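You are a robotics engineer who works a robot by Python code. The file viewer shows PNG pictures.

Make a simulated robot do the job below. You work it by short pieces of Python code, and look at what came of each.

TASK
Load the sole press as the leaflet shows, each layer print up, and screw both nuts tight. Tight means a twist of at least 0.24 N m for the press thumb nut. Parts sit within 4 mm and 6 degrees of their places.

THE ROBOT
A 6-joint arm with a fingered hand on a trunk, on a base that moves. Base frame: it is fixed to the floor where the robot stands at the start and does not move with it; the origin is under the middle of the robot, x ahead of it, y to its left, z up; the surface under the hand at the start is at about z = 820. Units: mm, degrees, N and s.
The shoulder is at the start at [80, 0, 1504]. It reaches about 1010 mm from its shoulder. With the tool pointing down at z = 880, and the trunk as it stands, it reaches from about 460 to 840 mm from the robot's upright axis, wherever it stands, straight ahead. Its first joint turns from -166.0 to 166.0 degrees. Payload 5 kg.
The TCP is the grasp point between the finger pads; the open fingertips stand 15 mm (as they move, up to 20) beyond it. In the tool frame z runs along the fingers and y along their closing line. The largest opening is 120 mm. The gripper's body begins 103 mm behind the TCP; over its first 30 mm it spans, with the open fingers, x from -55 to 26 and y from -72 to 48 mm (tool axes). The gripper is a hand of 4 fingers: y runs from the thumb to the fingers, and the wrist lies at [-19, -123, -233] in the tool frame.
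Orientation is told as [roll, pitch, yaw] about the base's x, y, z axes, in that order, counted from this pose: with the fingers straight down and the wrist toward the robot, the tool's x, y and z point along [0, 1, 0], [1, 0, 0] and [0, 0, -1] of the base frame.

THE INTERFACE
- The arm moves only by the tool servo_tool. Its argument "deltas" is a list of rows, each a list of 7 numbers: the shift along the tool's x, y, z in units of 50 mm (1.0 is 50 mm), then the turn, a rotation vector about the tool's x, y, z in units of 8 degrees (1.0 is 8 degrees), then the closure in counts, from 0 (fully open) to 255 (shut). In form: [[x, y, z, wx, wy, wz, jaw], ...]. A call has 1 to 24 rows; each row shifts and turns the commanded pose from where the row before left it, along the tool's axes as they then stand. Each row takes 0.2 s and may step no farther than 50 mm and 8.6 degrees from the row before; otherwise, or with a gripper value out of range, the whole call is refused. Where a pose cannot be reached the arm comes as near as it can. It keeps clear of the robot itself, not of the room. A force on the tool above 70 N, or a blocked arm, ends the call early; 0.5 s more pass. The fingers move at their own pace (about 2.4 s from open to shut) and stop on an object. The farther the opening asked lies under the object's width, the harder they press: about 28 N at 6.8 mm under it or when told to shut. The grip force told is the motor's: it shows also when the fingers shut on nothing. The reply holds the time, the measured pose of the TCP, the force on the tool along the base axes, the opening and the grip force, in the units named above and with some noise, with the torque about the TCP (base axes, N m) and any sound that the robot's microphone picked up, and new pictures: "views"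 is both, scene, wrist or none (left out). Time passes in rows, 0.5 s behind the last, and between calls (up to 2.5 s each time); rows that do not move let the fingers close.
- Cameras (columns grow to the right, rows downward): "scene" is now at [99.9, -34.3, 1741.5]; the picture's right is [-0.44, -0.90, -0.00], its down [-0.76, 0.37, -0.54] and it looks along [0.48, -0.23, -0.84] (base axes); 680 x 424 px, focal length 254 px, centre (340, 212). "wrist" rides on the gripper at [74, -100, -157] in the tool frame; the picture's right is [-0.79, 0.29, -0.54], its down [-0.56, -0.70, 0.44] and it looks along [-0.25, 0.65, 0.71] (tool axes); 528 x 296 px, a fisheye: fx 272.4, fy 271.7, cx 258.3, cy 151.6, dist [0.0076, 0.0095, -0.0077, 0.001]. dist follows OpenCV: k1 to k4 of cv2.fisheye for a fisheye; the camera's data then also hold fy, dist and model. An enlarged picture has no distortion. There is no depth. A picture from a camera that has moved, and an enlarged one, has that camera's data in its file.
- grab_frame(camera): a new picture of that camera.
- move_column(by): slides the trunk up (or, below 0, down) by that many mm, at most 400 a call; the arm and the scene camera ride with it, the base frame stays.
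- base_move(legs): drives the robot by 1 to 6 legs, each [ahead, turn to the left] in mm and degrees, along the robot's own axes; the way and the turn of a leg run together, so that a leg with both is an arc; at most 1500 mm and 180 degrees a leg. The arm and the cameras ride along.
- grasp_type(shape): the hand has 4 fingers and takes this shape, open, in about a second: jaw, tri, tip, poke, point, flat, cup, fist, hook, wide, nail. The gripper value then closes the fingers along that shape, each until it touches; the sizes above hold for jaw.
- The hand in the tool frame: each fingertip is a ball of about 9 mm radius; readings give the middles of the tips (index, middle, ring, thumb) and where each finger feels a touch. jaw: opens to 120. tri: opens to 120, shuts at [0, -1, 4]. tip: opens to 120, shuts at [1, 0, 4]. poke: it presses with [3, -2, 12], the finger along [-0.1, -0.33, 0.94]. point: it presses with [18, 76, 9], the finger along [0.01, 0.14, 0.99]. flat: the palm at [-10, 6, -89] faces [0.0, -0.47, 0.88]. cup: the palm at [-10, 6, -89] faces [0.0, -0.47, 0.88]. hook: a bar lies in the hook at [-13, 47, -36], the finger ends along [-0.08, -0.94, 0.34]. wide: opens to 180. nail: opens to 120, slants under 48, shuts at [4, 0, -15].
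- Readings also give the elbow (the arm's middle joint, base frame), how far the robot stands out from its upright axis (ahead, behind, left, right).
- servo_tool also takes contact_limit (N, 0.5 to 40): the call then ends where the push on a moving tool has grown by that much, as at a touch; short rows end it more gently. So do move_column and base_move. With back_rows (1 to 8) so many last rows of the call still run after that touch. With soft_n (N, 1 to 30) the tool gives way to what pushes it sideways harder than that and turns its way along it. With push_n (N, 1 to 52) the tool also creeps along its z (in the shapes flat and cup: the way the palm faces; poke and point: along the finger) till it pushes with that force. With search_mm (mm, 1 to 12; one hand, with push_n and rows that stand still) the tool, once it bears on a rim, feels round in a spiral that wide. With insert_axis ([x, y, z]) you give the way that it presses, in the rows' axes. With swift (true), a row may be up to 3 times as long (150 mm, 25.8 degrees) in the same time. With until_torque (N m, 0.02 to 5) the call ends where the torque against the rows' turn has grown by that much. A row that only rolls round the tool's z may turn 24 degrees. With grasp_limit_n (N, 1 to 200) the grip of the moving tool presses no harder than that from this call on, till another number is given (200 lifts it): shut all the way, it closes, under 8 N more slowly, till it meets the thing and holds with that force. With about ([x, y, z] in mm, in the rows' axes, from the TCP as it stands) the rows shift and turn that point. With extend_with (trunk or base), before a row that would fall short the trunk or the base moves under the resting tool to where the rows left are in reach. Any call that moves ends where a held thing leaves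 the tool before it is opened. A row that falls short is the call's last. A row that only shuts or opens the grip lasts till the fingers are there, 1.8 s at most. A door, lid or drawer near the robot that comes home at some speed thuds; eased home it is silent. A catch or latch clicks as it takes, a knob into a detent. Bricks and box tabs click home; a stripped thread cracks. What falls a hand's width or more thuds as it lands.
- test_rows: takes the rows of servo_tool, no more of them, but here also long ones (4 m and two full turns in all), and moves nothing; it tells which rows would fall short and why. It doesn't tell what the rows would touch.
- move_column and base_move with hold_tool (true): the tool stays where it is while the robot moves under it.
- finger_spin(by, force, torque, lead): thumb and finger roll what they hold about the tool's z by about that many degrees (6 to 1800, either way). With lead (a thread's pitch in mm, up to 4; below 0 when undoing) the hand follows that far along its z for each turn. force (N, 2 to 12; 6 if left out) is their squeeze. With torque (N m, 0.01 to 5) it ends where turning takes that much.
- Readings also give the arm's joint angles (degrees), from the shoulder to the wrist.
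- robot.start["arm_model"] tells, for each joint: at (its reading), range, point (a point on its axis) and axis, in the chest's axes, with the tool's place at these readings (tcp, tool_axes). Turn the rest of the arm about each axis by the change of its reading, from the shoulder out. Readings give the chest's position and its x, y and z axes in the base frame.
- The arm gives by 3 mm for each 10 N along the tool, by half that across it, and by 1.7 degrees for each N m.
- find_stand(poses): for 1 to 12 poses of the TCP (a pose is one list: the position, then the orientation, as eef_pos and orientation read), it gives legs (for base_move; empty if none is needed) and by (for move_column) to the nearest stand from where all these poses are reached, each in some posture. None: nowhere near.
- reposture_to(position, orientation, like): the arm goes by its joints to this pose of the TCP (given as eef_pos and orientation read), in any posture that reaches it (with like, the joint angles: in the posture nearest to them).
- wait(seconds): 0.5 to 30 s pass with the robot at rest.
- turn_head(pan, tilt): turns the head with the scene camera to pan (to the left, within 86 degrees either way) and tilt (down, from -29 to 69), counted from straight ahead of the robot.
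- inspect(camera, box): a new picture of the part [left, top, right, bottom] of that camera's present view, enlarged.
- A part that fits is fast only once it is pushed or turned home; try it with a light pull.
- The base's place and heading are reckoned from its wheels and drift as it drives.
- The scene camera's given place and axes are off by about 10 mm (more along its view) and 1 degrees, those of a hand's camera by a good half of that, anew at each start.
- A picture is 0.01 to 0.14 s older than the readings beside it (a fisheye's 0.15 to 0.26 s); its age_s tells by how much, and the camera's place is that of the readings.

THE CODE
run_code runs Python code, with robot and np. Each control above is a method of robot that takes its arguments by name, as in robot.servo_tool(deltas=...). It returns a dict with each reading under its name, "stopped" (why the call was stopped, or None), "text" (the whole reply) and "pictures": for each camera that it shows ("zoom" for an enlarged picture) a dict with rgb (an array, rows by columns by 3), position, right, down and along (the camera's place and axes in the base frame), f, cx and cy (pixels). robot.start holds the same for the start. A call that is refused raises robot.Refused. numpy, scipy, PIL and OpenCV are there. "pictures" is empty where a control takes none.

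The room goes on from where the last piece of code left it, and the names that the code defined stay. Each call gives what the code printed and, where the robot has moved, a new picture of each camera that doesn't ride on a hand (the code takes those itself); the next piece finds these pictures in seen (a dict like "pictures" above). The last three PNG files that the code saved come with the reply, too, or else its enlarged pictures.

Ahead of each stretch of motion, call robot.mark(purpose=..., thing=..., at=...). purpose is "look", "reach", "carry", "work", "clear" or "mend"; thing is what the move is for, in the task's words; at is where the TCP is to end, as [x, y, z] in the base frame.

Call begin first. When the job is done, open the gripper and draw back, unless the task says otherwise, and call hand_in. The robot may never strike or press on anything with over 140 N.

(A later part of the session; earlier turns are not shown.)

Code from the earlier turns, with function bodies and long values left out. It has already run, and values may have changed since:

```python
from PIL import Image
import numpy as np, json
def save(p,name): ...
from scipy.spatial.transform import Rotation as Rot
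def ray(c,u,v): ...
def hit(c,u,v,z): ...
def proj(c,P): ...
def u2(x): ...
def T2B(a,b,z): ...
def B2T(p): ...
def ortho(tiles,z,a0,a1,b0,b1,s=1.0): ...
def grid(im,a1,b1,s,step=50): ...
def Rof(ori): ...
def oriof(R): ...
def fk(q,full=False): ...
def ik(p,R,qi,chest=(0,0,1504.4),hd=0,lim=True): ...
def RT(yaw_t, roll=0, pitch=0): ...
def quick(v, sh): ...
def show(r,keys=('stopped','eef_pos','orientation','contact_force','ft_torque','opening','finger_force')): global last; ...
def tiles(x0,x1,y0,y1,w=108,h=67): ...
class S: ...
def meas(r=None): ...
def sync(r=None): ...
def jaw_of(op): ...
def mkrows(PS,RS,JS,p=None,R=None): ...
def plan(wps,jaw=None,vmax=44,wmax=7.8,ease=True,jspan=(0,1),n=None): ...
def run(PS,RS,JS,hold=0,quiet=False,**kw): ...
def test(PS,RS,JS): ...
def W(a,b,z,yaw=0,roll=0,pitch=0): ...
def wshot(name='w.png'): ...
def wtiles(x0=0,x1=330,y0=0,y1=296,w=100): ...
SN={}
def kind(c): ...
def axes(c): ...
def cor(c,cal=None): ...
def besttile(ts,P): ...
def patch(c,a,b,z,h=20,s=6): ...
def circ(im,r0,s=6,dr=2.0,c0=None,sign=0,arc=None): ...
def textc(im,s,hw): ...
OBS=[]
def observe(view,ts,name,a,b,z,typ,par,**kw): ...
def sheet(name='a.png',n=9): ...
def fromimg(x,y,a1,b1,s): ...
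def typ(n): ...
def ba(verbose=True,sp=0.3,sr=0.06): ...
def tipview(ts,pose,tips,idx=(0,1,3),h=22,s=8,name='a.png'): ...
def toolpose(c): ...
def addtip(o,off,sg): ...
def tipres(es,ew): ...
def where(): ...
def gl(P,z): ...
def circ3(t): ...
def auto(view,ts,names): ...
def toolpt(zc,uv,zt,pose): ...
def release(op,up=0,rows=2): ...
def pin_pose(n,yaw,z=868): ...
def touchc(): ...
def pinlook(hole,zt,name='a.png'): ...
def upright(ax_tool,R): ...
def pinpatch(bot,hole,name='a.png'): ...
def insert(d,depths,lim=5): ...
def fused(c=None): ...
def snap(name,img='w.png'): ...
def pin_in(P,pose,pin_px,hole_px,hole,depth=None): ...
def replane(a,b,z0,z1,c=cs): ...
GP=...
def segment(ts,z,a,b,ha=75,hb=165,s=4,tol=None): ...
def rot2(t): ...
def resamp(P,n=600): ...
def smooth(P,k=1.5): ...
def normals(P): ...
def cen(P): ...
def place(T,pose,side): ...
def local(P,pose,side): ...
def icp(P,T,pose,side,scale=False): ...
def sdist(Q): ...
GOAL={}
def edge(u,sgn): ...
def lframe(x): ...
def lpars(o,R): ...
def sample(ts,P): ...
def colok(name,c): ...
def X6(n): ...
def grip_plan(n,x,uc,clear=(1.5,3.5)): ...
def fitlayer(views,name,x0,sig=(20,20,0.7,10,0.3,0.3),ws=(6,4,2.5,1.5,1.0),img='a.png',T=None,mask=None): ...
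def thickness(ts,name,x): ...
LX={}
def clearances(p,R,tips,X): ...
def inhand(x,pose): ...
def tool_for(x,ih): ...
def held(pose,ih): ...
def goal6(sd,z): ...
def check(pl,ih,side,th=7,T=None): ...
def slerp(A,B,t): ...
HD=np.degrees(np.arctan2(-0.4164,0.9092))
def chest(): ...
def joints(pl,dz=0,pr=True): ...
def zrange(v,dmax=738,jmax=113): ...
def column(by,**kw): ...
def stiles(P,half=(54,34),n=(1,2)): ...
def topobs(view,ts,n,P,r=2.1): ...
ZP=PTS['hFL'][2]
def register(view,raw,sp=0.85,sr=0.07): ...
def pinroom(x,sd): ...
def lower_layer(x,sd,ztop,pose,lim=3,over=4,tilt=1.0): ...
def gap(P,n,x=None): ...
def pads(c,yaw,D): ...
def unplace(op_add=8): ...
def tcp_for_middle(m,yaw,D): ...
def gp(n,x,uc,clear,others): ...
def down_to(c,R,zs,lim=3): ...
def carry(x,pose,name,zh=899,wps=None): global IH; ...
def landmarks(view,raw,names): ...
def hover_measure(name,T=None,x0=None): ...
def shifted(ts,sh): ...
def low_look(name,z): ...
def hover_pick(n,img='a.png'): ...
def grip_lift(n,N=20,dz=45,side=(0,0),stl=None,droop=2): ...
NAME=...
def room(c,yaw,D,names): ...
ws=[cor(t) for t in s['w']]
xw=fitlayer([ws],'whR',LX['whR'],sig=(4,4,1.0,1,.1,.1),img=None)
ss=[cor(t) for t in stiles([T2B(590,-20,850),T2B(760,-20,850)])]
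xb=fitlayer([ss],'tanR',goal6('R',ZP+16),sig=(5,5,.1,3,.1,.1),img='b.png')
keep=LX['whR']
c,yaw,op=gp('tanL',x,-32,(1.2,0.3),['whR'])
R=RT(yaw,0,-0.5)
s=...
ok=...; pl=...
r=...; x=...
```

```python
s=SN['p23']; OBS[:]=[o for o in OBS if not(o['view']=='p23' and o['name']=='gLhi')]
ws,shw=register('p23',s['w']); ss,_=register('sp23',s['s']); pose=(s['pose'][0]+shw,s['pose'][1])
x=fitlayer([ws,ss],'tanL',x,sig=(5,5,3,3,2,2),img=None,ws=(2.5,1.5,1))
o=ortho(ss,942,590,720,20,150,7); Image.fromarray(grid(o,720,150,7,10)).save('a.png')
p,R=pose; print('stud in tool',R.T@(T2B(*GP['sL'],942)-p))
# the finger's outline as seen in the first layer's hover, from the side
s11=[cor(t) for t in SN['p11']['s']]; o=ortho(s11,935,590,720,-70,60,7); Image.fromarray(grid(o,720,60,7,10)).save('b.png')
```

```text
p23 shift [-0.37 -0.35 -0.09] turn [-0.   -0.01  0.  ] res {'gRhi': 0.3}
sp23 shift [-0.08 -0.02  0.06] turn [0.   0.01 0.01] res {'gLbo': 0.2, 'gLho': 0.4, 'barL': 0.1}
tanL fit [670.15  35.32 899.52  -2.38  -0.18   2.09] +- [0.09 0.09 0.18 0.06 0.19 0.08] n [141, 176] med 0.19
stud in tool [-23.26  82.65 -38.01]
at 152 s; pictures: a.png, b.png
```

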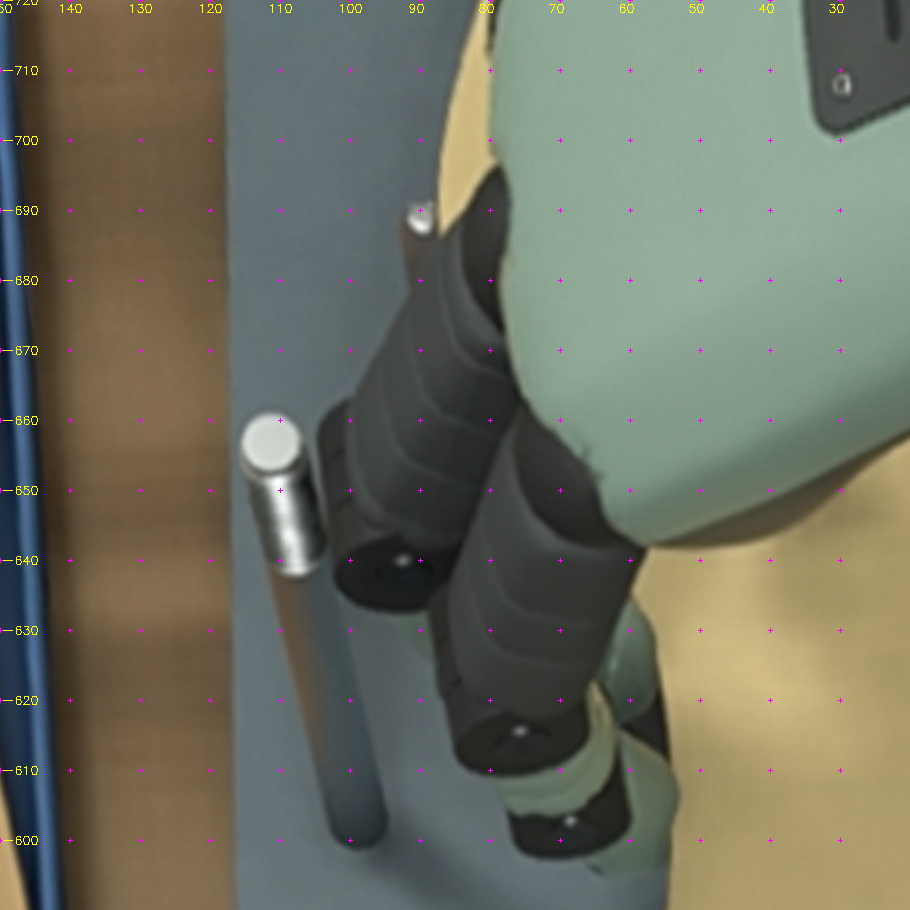

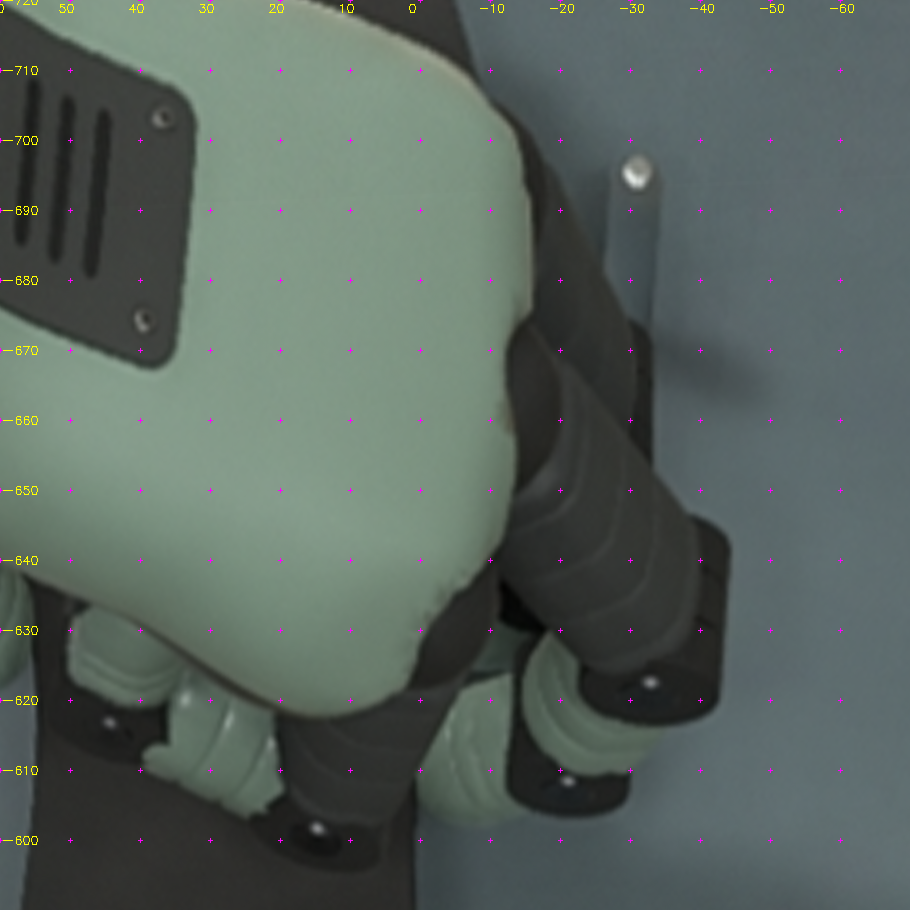

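```python
def lower_layer(x,sd,ztop,pose,lim=3,over=4,off=(0,0),roll=0,pitch=0):
    ih=inhand(x,pose); cur=held((S.p,S.R),ih); bias=cur-x
    g=goal6(sd,0); g[:2]+=off; g[4]=roll; g[5]=pitch
    zs=[x[2]-1,x[2]-4]; z=x[2]-4
    while z>ztop-over: z-=5 if z>ztop+8 else 2.5; zs.append(z)
    L=[tool_for(np.r_[g[:2],z,g[3:]]+bias,ih) for z in zs]
    z0=fused()[0][2]
    r=run([l[0] for l in L],[l[1] for l in L],[S.jaw]*len(L),contact_limit=lim)
    print('layer top now about',x[2]-(z0-fused()[0][2]),'goal',ztop); return r
r=lower_layer(x,'L',ZP+16,pose,off=(0,-0.6),roll=2,lim=3.5); x=low_look('tanL',ZP+18)
```

```text
{'stopped': "stopped in row 12: the force on the tool changed by as much as was asked; the commanded pose now lies on the row's line, as far along as the tool got", 'eef_pos': [584.4, -264.7, 862.6], 'orientation': [-3.9, -2.4, 67.5], 'contact_force': [0.2, -0.7, 0.5], 'ft_torque': [-0.06, 0.03, 0.02], 'opening': 54.8, 'finger_force': 20.0} T [640.9  29.5 862.6]
  > touch: [[11.5, 29.0, 4.5], [-12.4, 31.0, 5.6], -, [-2.6, -32.6, 3.8]]
layer top now about 858.7985854170977 goal 856.3127660080719
tmp pose T [640.93  28.98 862.37] ori [-3.89 -2.33 94.44] minus command [ 0.05 -0.49 -0.23] eef-cam [-0.11  0.97  0.46]
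tanL fit [670.18  35.73 860.55  -2.61   2.11  -0.25] +- [0.12 0.06 0.13 0.05 0.18 0.07] n [129, 188] med 0.15
room [0.87 2.95 1.32 2.2  1.78 2.49]
at 155 s; pictures: scene, w.png, a.png
```

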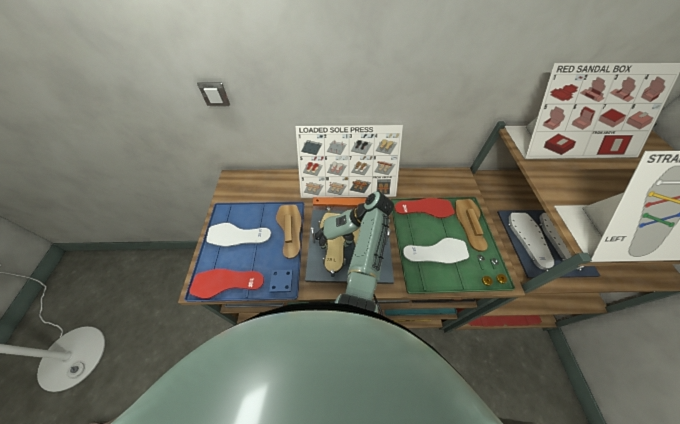

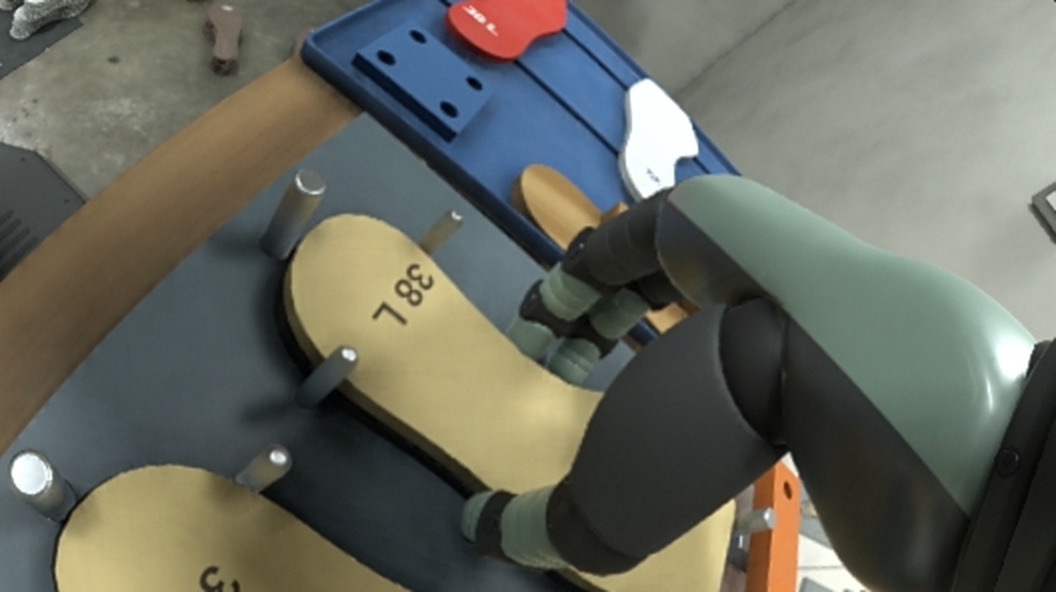

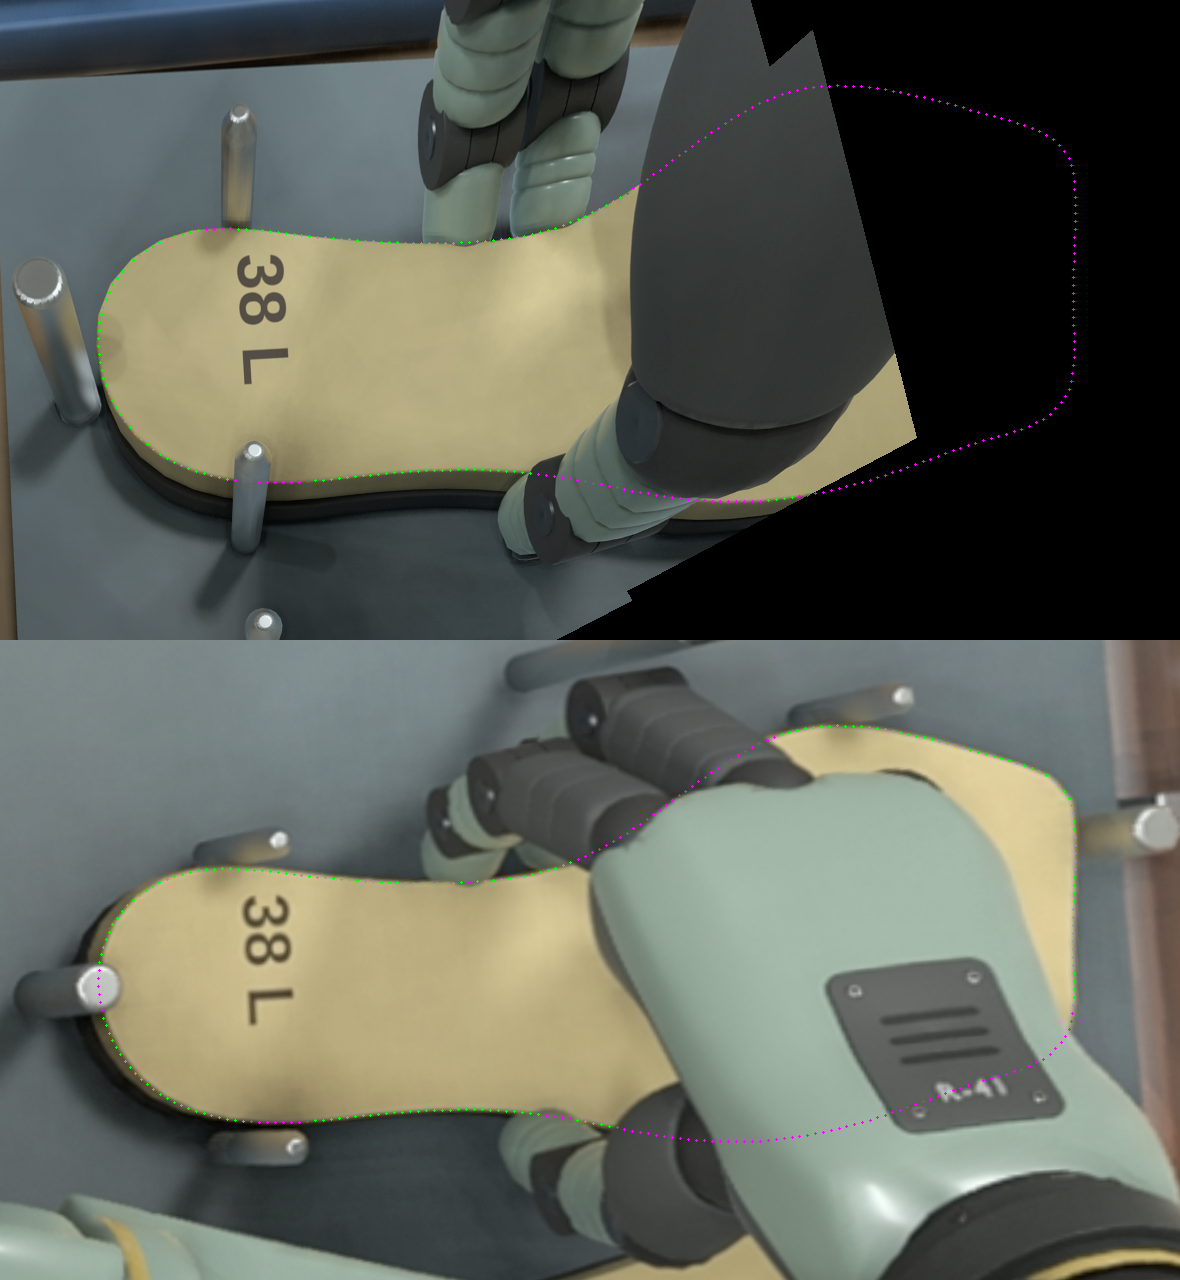

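```python
robot.mark(purpose='clear',thing='left tan layer',at=list(S.p+[0,0,48]))
r=run([S.p+T2B(0,-0.8,0)],[S.R],[jaw_of(last['opening']+8)])
c,yaw,op=gp('redL',LX['redL'],-34,(2.5,2.5),['whR'])
robot.mark(purpose='reach',thing='left red layer',at=list(T2B(*c,841)))
R=RT(yaw,0,-0.5); P=B2T(S.p)
pl=plan([(S.p+T2B(0,-0.5,24),S.R),(T2B(P[0]-3,P[1]-3,910),S.R),(T2B(595,32,920),slerp(S.R,R,.12)),(T2B(545,135,918),slerp(S.R,R,.5)),(T2B(c[0]+3,335,890),slerp(S.R,R,.95)),(T2B(*c,866),R)],jaw=jaw_of(op),jspan=(0.5,0.55)); t=test(*pl); print(len(pl[0]),t); _=joints(pl)
def placed(n,z,img='b.png'):
    ss=[cor(t) for t in stiles([T2B(590,-20,z),T2B(760,-20,z)])]
    xb=fitlayer([ss],n,goal6(n[-1],z),sig=(5,5,.1,3,.1,.1),img=img); print('placed',n,'off goal',xb[[0,1,3]]-GOAL[n[-1]]); return xb
if 'every row' in t:
    r=run(*pl,hold=2); print(r['fingertips'])
    x,s=hover_pick('redL'); placed('tanL',ZP+16)
```

```text
{'stopped': None, 'eef_pos': [584.6, -265.7, 862.3], 'orientation': [-3.8, -2.5, 67.5], 'contact_force': [-0.6, 0.5, -0.7], 'ft_torque': [0.0, -0.03, -0.01], 'opening': 63.6, 'finger_force': 0.1} T [641.5  28.7 862.3]
redL width 59.4 opening 64.4 centre [500.54 378.89] yaw -3.9 thumb slant 16.0
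   {'redL': array([4.5, 4.4, 4.1]), 'whR': array([ 85.8,  93.9, 171.5])}
16 every row is in reach
fingertips at the last pose, as now bent (base frame): [[658.0, 100.0, 861.0], [649.0, 79.0, 861.0], [597.0, 84.0, 943.0], [581.0, 132.0, 862.0]]
j6 [-104 -108 -105 -101  -96  -90  -84  -78  -72  -69  -69  -71  -76  -81  -81  -81] elbow min 78.0 err 0.0
{'stopped': None, 'eef_pos': [616.9, 111.6, 866.5], 'orientation': [0.1, -0.4, -30.9], 'contact_force': [-0.4, -0.7, 0.2], 'ft_torque': [-0.01, 0.01, 0.0], 'opening': 62.3, 'finger_force': 0.1} T [499.  379.5 866.5]
  off command by [-1.1   1.24  0.5 ]
[[11.7, 40.3, 4.3], [-10.3, 41.9, 4.6], [-32.3, -7.5, -65.4], [0.1, -42.0, 4.0]]
p24 pose T [499.35 378.52 867.19] ori [ 0.05 -0.34 -3.98] minus command [-1.2  -0.38  1.19] eef-cam [-0.7   1.97 -1.38]
redL fit [490.93 409.38 837.15  89.99  -0.03  -0.04] +- [0.11 0.09 0.2  0.08 0.1  0.09] n [188] med 0.01
  seen minus map [-1.31 -1.61 -0.87  0.22  0.02 -0.  ]
tanL fit [671.83  35.77 856.38  -2.24   0.02  -0.19] +- [0.1  0.06 0.1  0.05 0.1  0.06] n [294] med 0.26
placed tanL off goal [1.35 0.9  0.6 ]
at 160 s; pictures: scene, w.png, a.png, b.png
```

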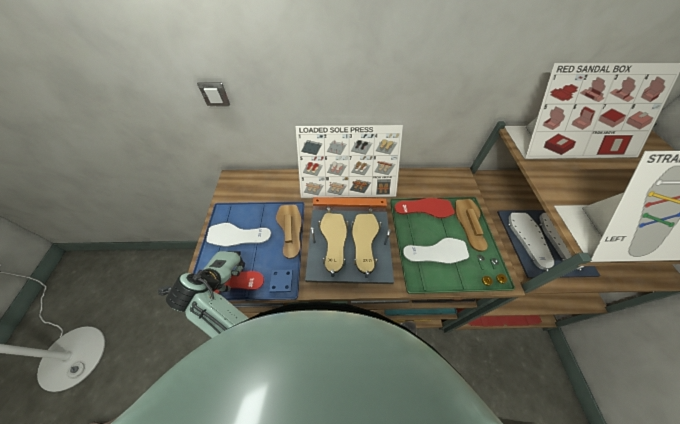

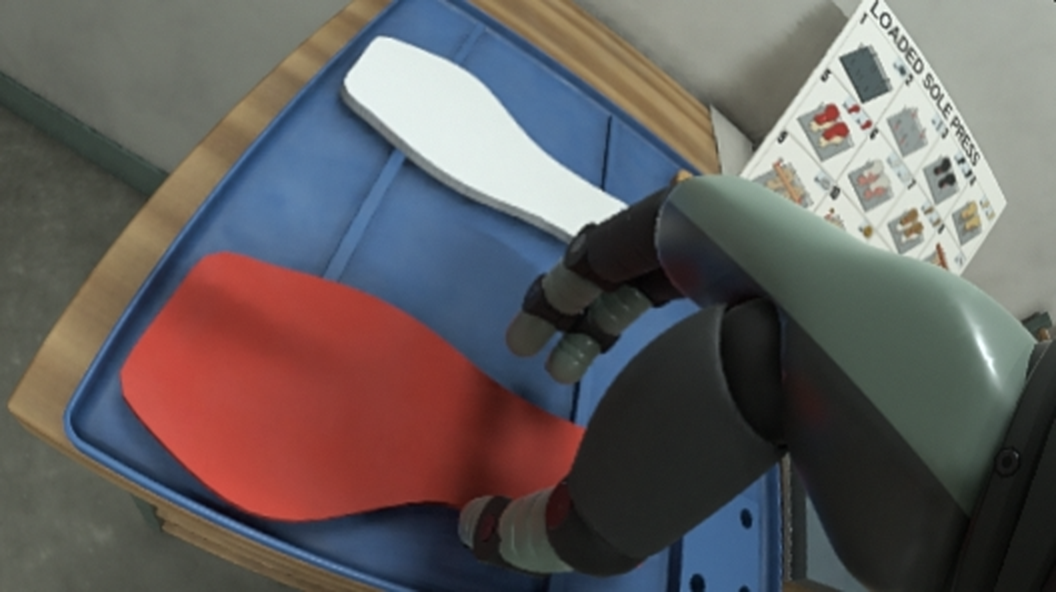

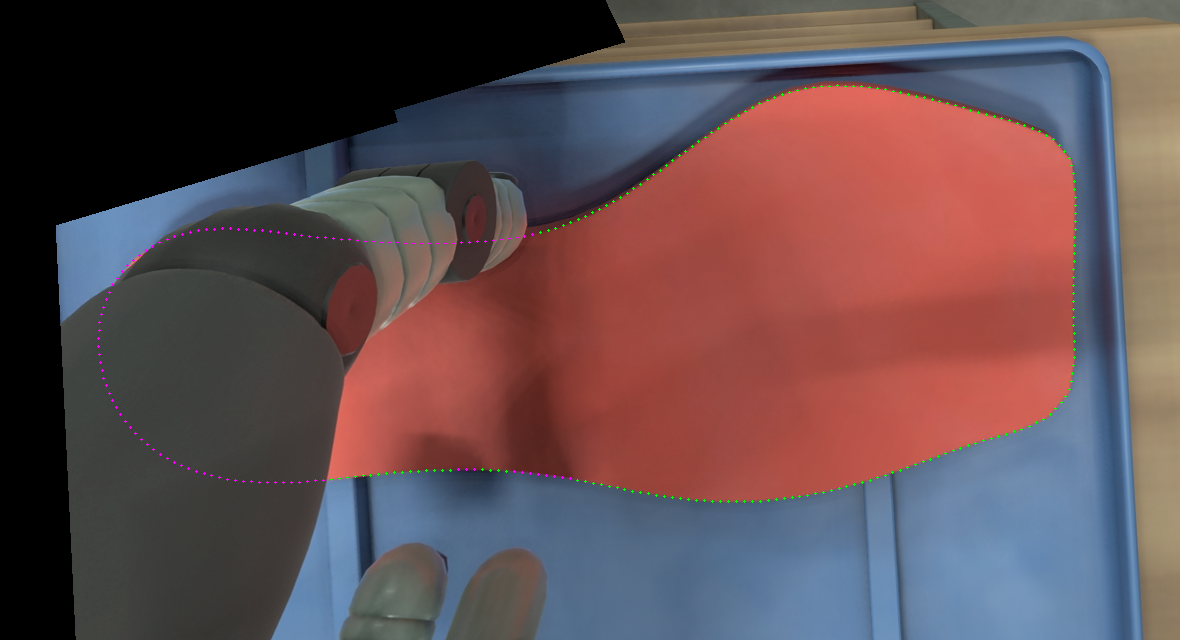

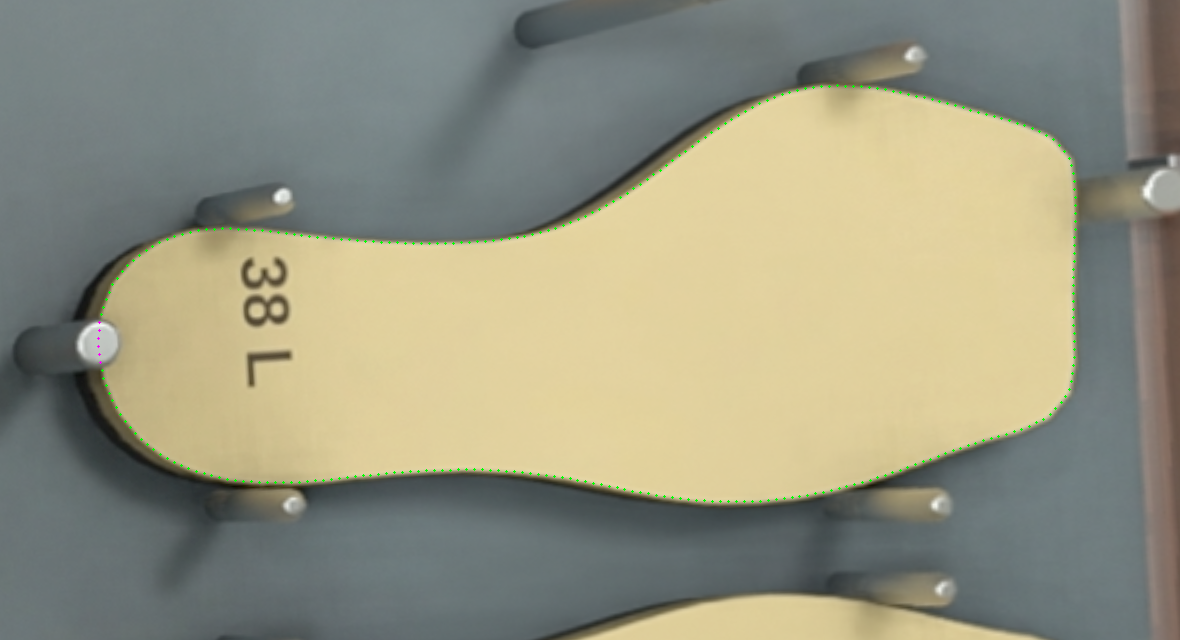

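```python
def grip_carry(n,wps,N=20,droop=3.3,zh=900):
    r=run([S.p+[0,0,0.2]],[S.R],[255],grasp_limit_n=N); print(r['fingertips'])
    t=r.get('touch') or [None]*4
    if any(t[i] is None for i in(0,1,3)): print('grip not on three tips'); return None,None
    pose=fused()[:2]; robot.mark(purpose='carry',thing=NAME[n],at=list(T2B(636,27 if n[-1]=='L' else -77,870)))
    # the layer will droop about the line of the grip
    o,Rl=lframe(LX[n]); piv=pose[0]+pose[1]@[0,0,4]; Q=Rot.from_rotvec(Rl[:,1]*np.radians(droop)).as_matrix()
    x=lpars(piv+Q@(o-piv),Q@Rl)
    pl,ok=carry(x,pose,n,zh=zh,wps=lambda P,H:[(P[0],P[1],P[2]+12,0),(P[0],P[1],P[2]+40,0.01)]+wps(P,H))
    if not ok: return None,None
    r=run(*pl,hold=3)
    if r['stopped']: return None,None
    return hover_measure(n)
LX['redL']=x; c,yaw,op=gp('redL',x,-34,(1.8,1.8),[]); R=RT(yaw,0,-0.5)
r=down_to(c+[0.3,0],R,(860,854,849,845,842,840),lim=3)
if fused()[0][2]<842.3:
    x,pose=grip_carry('redL',lambda P,H:[(520,345,935,.06),(575,235,975,.28),(622,125,976,.52),(H[0]-1,H[1]+14,958,.78),(H[0],H[1]+1,918,.97)])
```

```text
redL width 59.4 opening 63.0 centre [499.36 377.31] yaw -3.7 thumb slant 16.0
   {'redL': array([3.8, 3.7, 3.5])}
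{'stopped': "stopped in row 6: the force on the tool changed by as much as was asked; the commanded pose now lies on the row's line, as far along as the tool got", 'eef_pos': [619.1, 108.7, 839.0], 'orientation': [0.0, -0.2, -30.9], 'contact_force': [-0.7, 0.8, 0.5], 'ft_torque': [0.01, 0.03, 0.02], 'opening': 62.5, 'finger_force': 0.0} T [502.3 377.9 839. ]
  > touch: [-, -, -, [3.8, -43.1, 11.9]]
z 839.3785345447798
{'stopped': None, 'eef_pos': [619.2, 108.7, 838.8], 'orientation': [0.0, -0.2, -30.9], 'contact_force': [0.9, -0.3, 0.5], 'ft_torque': [0.01, 0.02, 0.02], 'opening': 54.7, 'finger_force': 20.1} T [502.4 378.  838.8]
  > touch: [[11.7, 29.6, 5.3], [-11.6, 30.7, 4.0], -, [2.3, -31.8, 3.7]]
[[10.7, 36.2, 5.4], [-11.1, 35.9, 3.7], [-32.2, -8.0, -71.3], [-0.8, -37.4, 3.6]]
hover [637.66  26.22 902.07] [  3.3    0.06 -96.79]
16 every row is in reach
fingertips at the last pose, as now bent (base frame): [[570.0, -303.0, 898.0], [551.0, -290.0, 898.0], [554.0, -239.0, 971.0], [602.0, -235.0, 899.0]]
least room to a post (np.float64(5.9), (656, 112), 12) farthest a 780
j6 [ -81  -87  -92  -96  -99 -101 -102 -103 -104 -106 -107 -108 -110 -112 -112 -111] elbow min 87.0 err 0.0
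{'stopped': None, 'eef_pos': [581.4, -265.5, 901.8], 'orientation': [3.4, 0.0, -123.9], 'contact_force': [-0.1, -0.4, -0.6], 'ft_torque': [0.01, 0.02, 0.04], 'opening': 54.3, 'finger_force': 20.1} T [638.6  27.4 901.8]
  > touch: [[11.8, 29.5, 5.7], [-11.9, 29.6, 3.7], -, [2.7, -31.2, 3.0]]
  off command by [ 1.34  0.63 -0.27]
p25 pose T [638.58  26.85 901.97] ori [  3.34   0.09 -96.89] minus command [ 0.92  0.63 -0.1 ] eef-cam [-0.02  1.07 -0.34]
p25 shift [0.06 0.09 0.71] turn [0.02 0.02 0.04] res {'gLbo': 0.4, 'gRbi': 0.1, 'gRbo': 0.5, 'gLho': 0.4, 'barR': 0.4}
sp25 shift [ 0.27 -0.08 -0.11] turn [-0. -0. -0.] res {'gRbi': 0.3, 'gRbo': 0.3, 'gLho': 0.6, 'gLhi': 0.4, 'gRhi': 0.8, 'gRho': 0.3, 'barL': 0.1, 'barR': 0.6}
redL fit [672.95  33.17 902.33  -4.49   1.02  -1.48] +- [0.09 0.05 0.15 0.03 0.17 0.06] n [191, 174] med 0.1
goal [670.48  34.87  -2.84] room [ 4.85 -1.67  0.21  3.12  4.64 -1.04]
at 167 s; pictures: scene, w.png, b.png, a.png
```

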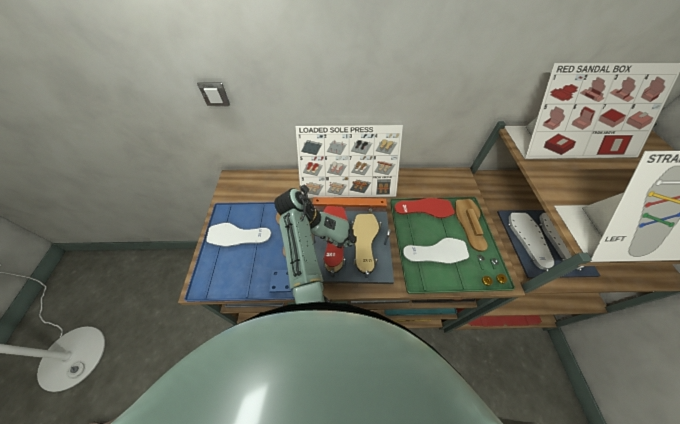

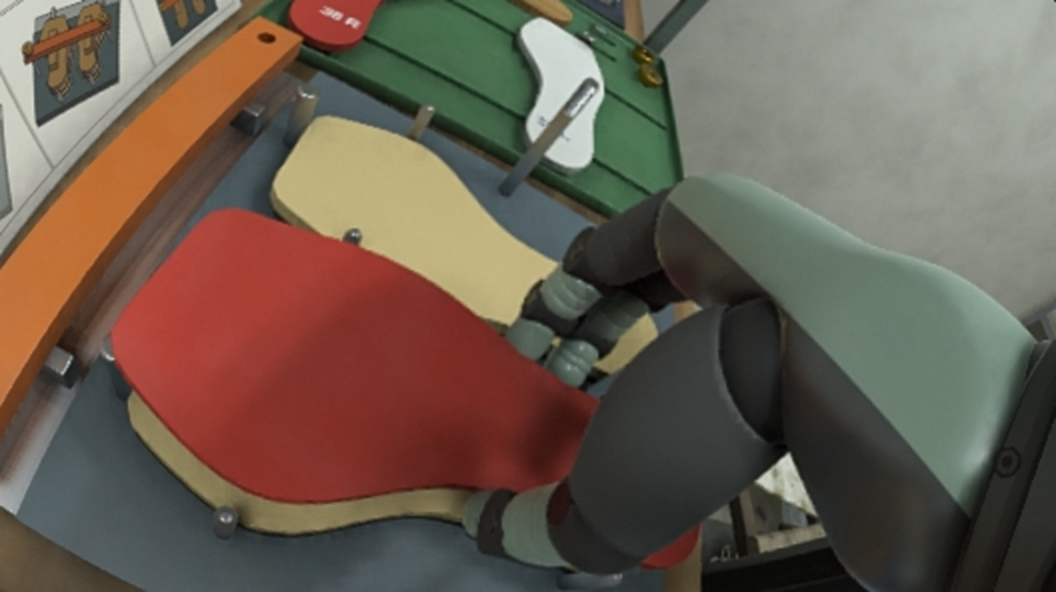

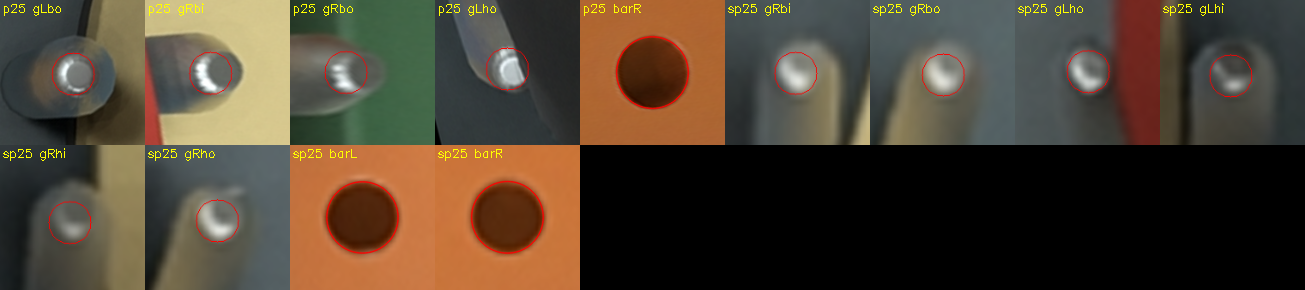

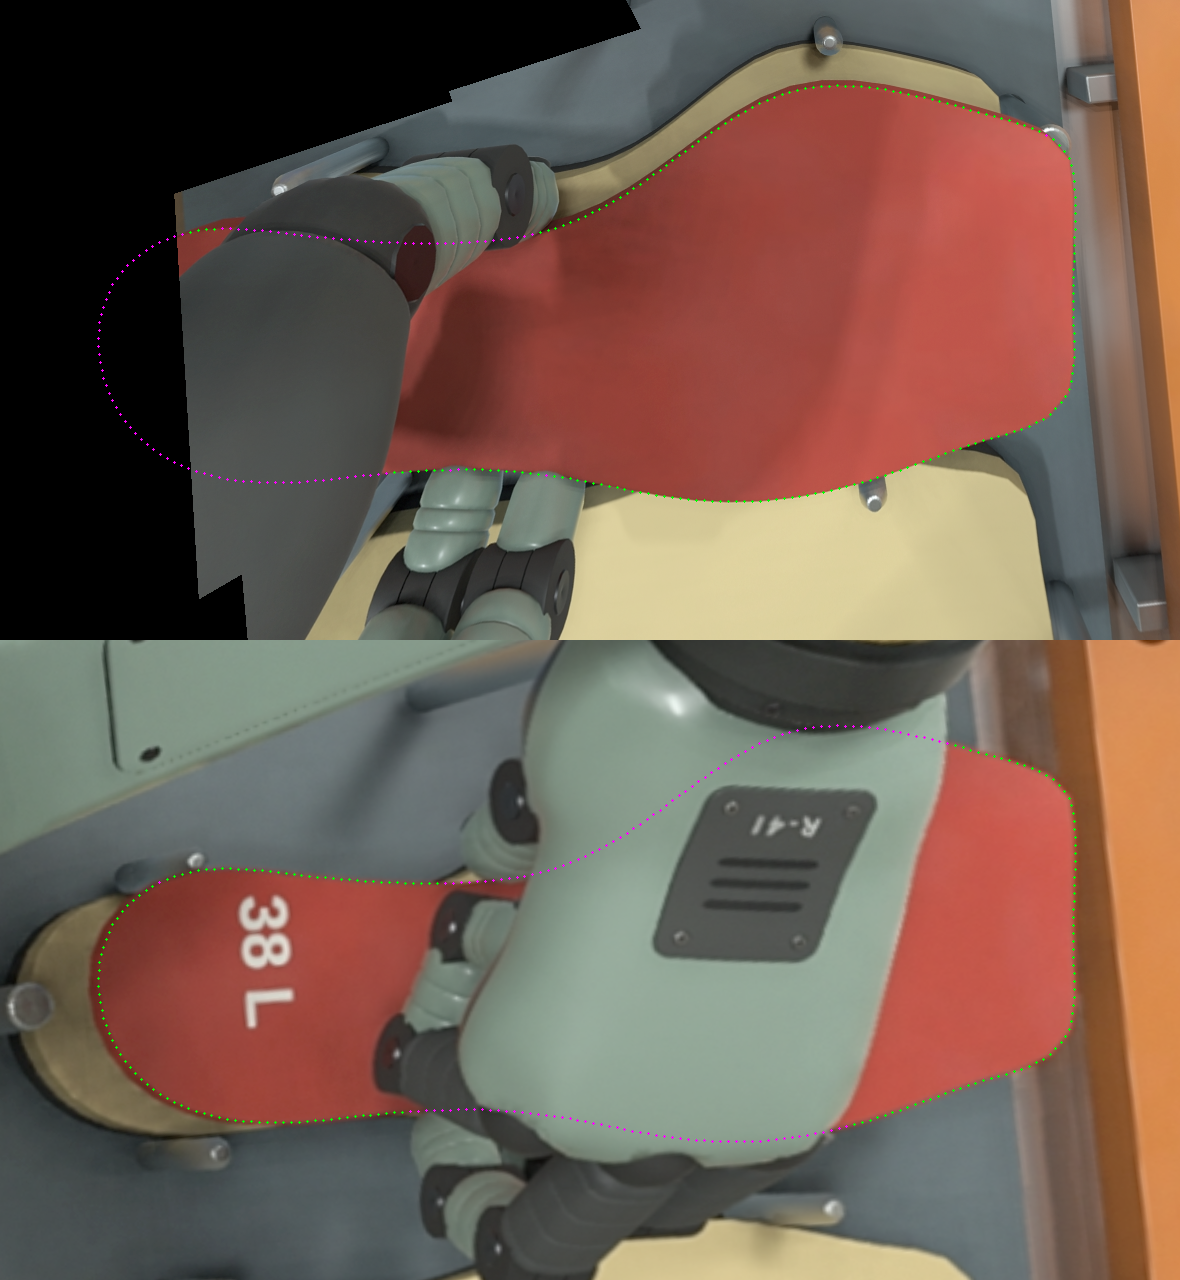

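```python
r=lower_layer(x,'L',ZP+23,pose,lim=3.5); x=low_look('redL',ZP+25.5)
```

```text
{'stopped': "stopped in row 10: the force on the tool changed by as much as was asked; the commanded pose now lies on the row's line, as far along as the tool got", 'eef_pos': [578.6, -264.6, 868.8], 'orientation': [2.0, -0.9, -122.0], 'contact_force': [-0.8, -0.6, 0.4], 'ft_torque': [0.07, -0.03, 0.02], 'opening': 54.2, 'finger_force': 19.9} T [635.7  26.9 868.8]
  > touch: [[11.6, 29.9, 4.5], [-10.4, 30.0, 4.7], -, [2.1, -30.4, 2.9]]
layer top now about 869.3544319934055 goal 863.3127660080719
tmp pose T [635.81  26.69 868.99] ori [  1.99  -0.86 -95.02] minus command [ 0.15 -0.23  0.19] eef-cam [-0.3   0.46 -0.39]
redL fit [670.1   34.42 868.75  -2.69   1.2    0.39] +- [0.12 0.05 0.16 0.04 0.19 0.07] n [176, 167] med 0.11
room [2.26 1.64 2.49 1.02 1.67 2.52]
at 170 s; pictures: scene, w.png, a.png
```

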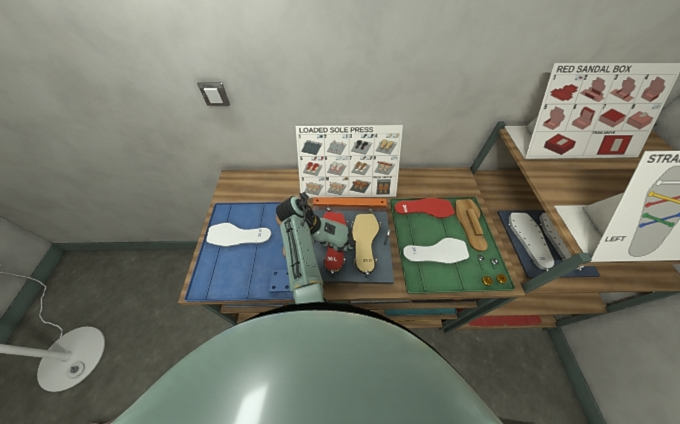

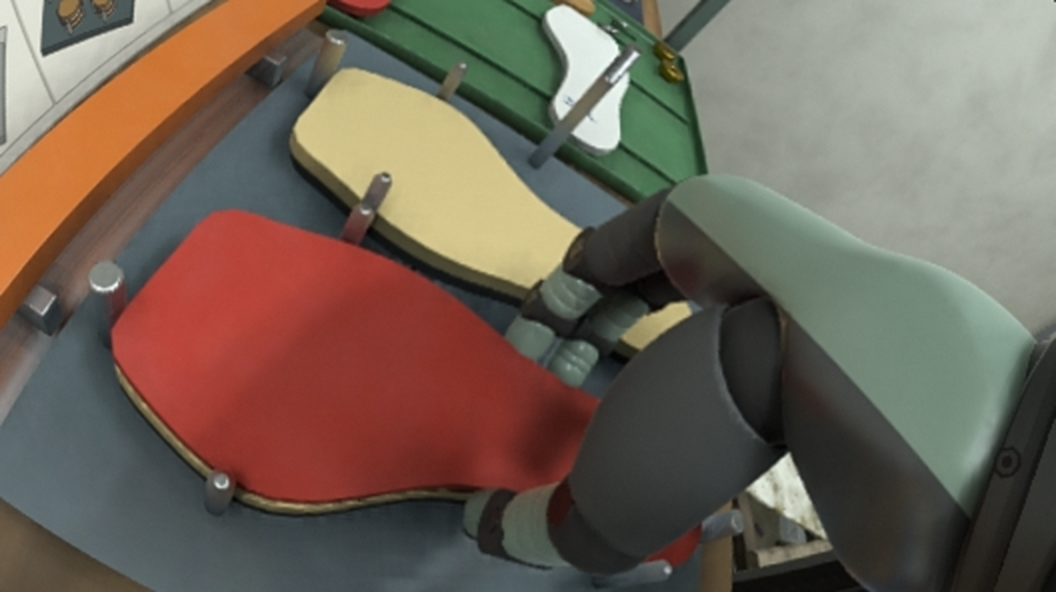

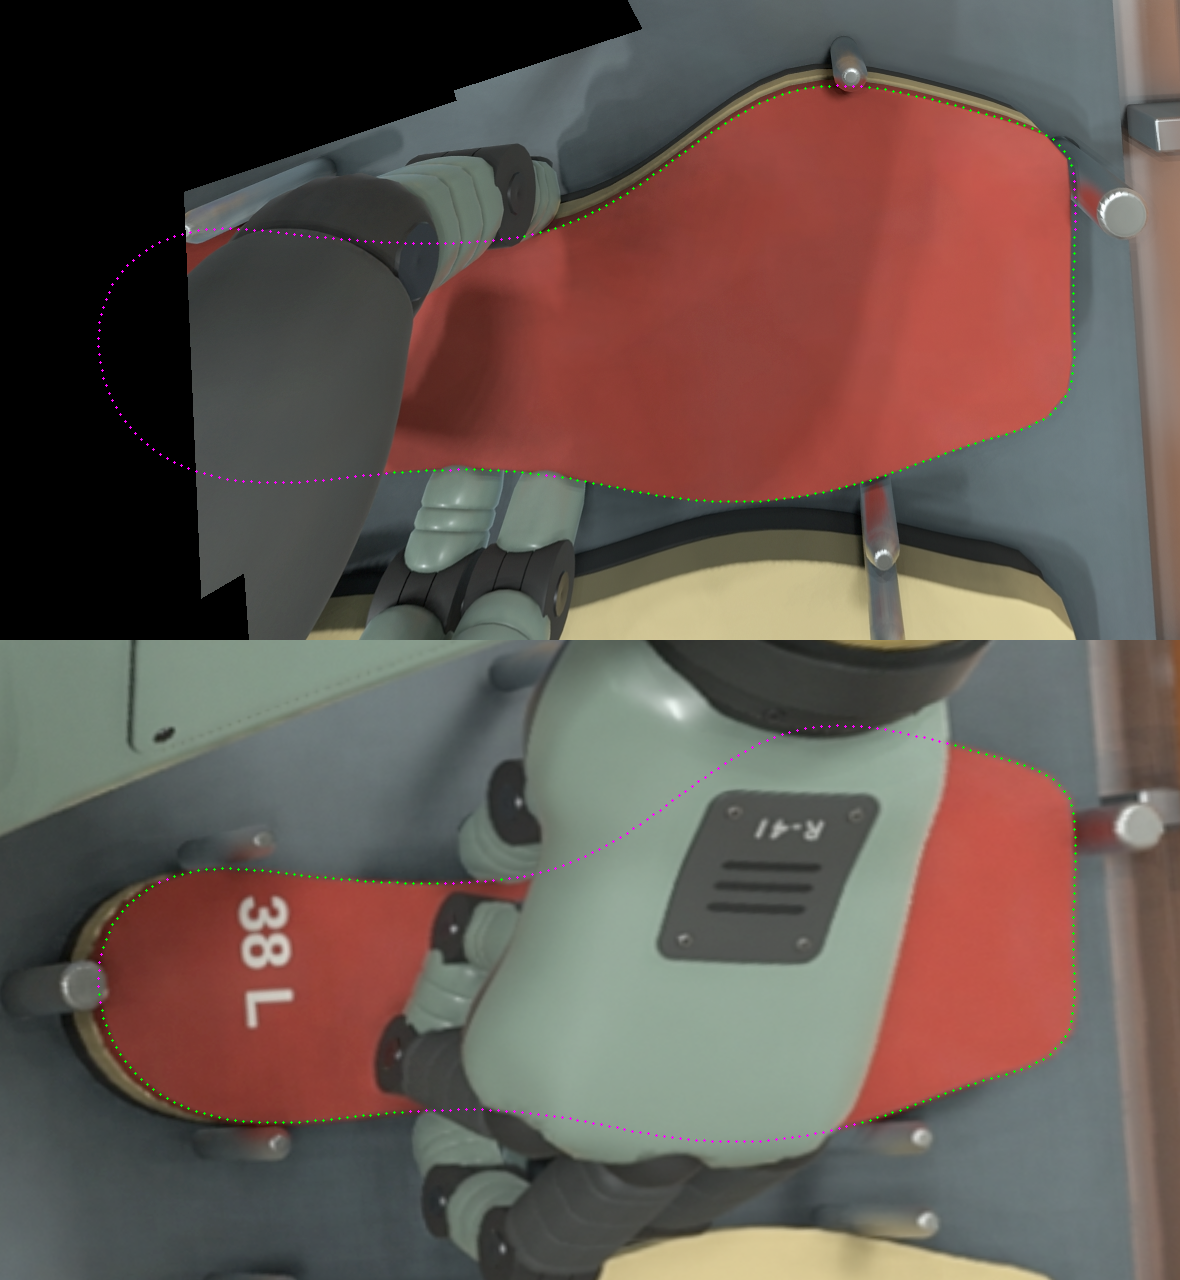

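```python
robot.mark(purpose='clear',thing='left red layer',at=list(S.p+[0,0,40]))
r=unplace(9)
c,yaw,op=gp('redR',LX['redR'],-42,(-1.5,4),[])
robot.mark(purpose='reach',thing='right red layer',at=list(T2B(*c,841)))
R=RT(yaw,0,0); P=B2T(S.p)
pl=plan([(S.p+[0,0,22],S.R),(T2B(P[0],P[1]-4,915),slerp(S.R,R,.05)),(T2B(655,-50,962),slerp(S.R,R,.3)),(T2B(715,-190,978),slerp(S.R,R,.7)),(T2B(800,-295,978),slerp(S.R,R,.98)),(T2B(*c,976),R)],jaw=jaw_of(op),jspan=(0.5,0.55)); t=test(*pl); print(len(pl[0]),t); _=joints(pl)
print(ik(T2B(*c,838),R,[30,40,0,40,20,-60,-30],chest()-[0,0,110],HD))
if 'every row' in t:
    r=run(*pl); r=column(-110); r=robot.wait(seconds=0.5); show(r); print(r['fingertips'])
    x,s=hover_pick('redR'); placed('redL',ZP+23)
```

```text
{'stopped': None, 'eef_pos': [578.7, -264.7, 868.5], 'orientation': [2.0, -1.0, -122.0], 'contact_force': [-0.6, -0.2, -0.4], 'ft_torque': [0.02, -0.03, 0.02], 'opening': 63.2, 'finger_force': 0.1} T [635.8  26.9 868.5]
redR width 57.3 opening 59.8 centre [ 843.01 -306.28] yaw 8.1 thumb slant 5.0
   {'redR': array([0.4, 0.4, 6. ])}
17 every row is in reach
fingertips at the last pose, as now bent (base frame): [[655.0, -658.0, 972.0], [648.0, -679.0, 972.0], [595.0, -684.0, 1046.0], [573.0, -642.0, 974.0]]
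j6 [-110 -110 -107 -103  -98  -93  -89  -85  -81  -79  -77  -76  -76  -75  -72  -67  -64] elbow min 44.0 err 0.0
(array([ 34.54,  48.94,   0.  ,  36.66,  27.09, -58.74, -48.96]), np.float64(2.6260548761831026e-12))
{'stopped': None, 'eef_pos': [611.8, -655.6, 977.7], 'orientation': [0.1, -0.1, -18.8], 'contact_force': [-0.2, 0.5, 0.3], 'ft_torque': [-0.02, -0.03, 0.01], 'opening': 57.8, 'finger_force': 0.0} T [ 842.8 -306.4  977.7]
  off command by [-0.28  0.02  1.7 ]
{'stopped': None, 'eef_pos': [613.4, -654.8, 867.4], 'orientation': [0.0, -0.2, -18.8], 'contact_force': [-0.2, -0.5, 0.1], 'ft_torque': [0.0, 0.0, 0.0], 'opening': 57.8, 'finger_force': 0.0} T [ 843.8 -305.   867.4]
[73.8, -27.7, 1373.0]
{'stopped': None, 'eef_pos': [613.4, -654.8, 866.9], 'orientation': [0.0, -0.1, -18.8], 'contact_force': [0.3, -0.5, -0.1], 'ft_torque': [0.03, -0.01, -0.01], 'opening': 57.8, 'finger_force': 0.0} T [ 843.8 -305.   866.9]
[[11.4, 38.2, 5.1], [-11.3, 38.2, 6.4], [-32.7, -8.1, -65.6], [0.2, -39.5, 3.0]]
p26 pose T [ 843.68 -305.48  867.05] ori [ 0.01 -0.05  8.1 ] minus command [0.67 0.8  1.75] eef-cam [ 0.27  1.06 -0.3 ]
redR fit [ 844.42 -349.99  837.48  -81.81    0.06   -0.  ] +- [0.28 0.12 0.38 0.12 0.09 0.1 ] n [120] med 0.01
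  seen minus map [ 2.16 -1.19 -0.52  0.69  0.01 -0.02]
redL fit [673.78  34.52 863.39  -2.58   0.03  -0.28] +- [0.11 0.05 0.1  0.05 0.1  0.06] n [293] med 0.21
placed redL off goal [ 3.3  -0.36  0.26]
at 178 s; pictures: scene, w.png, a.png, b.png
```

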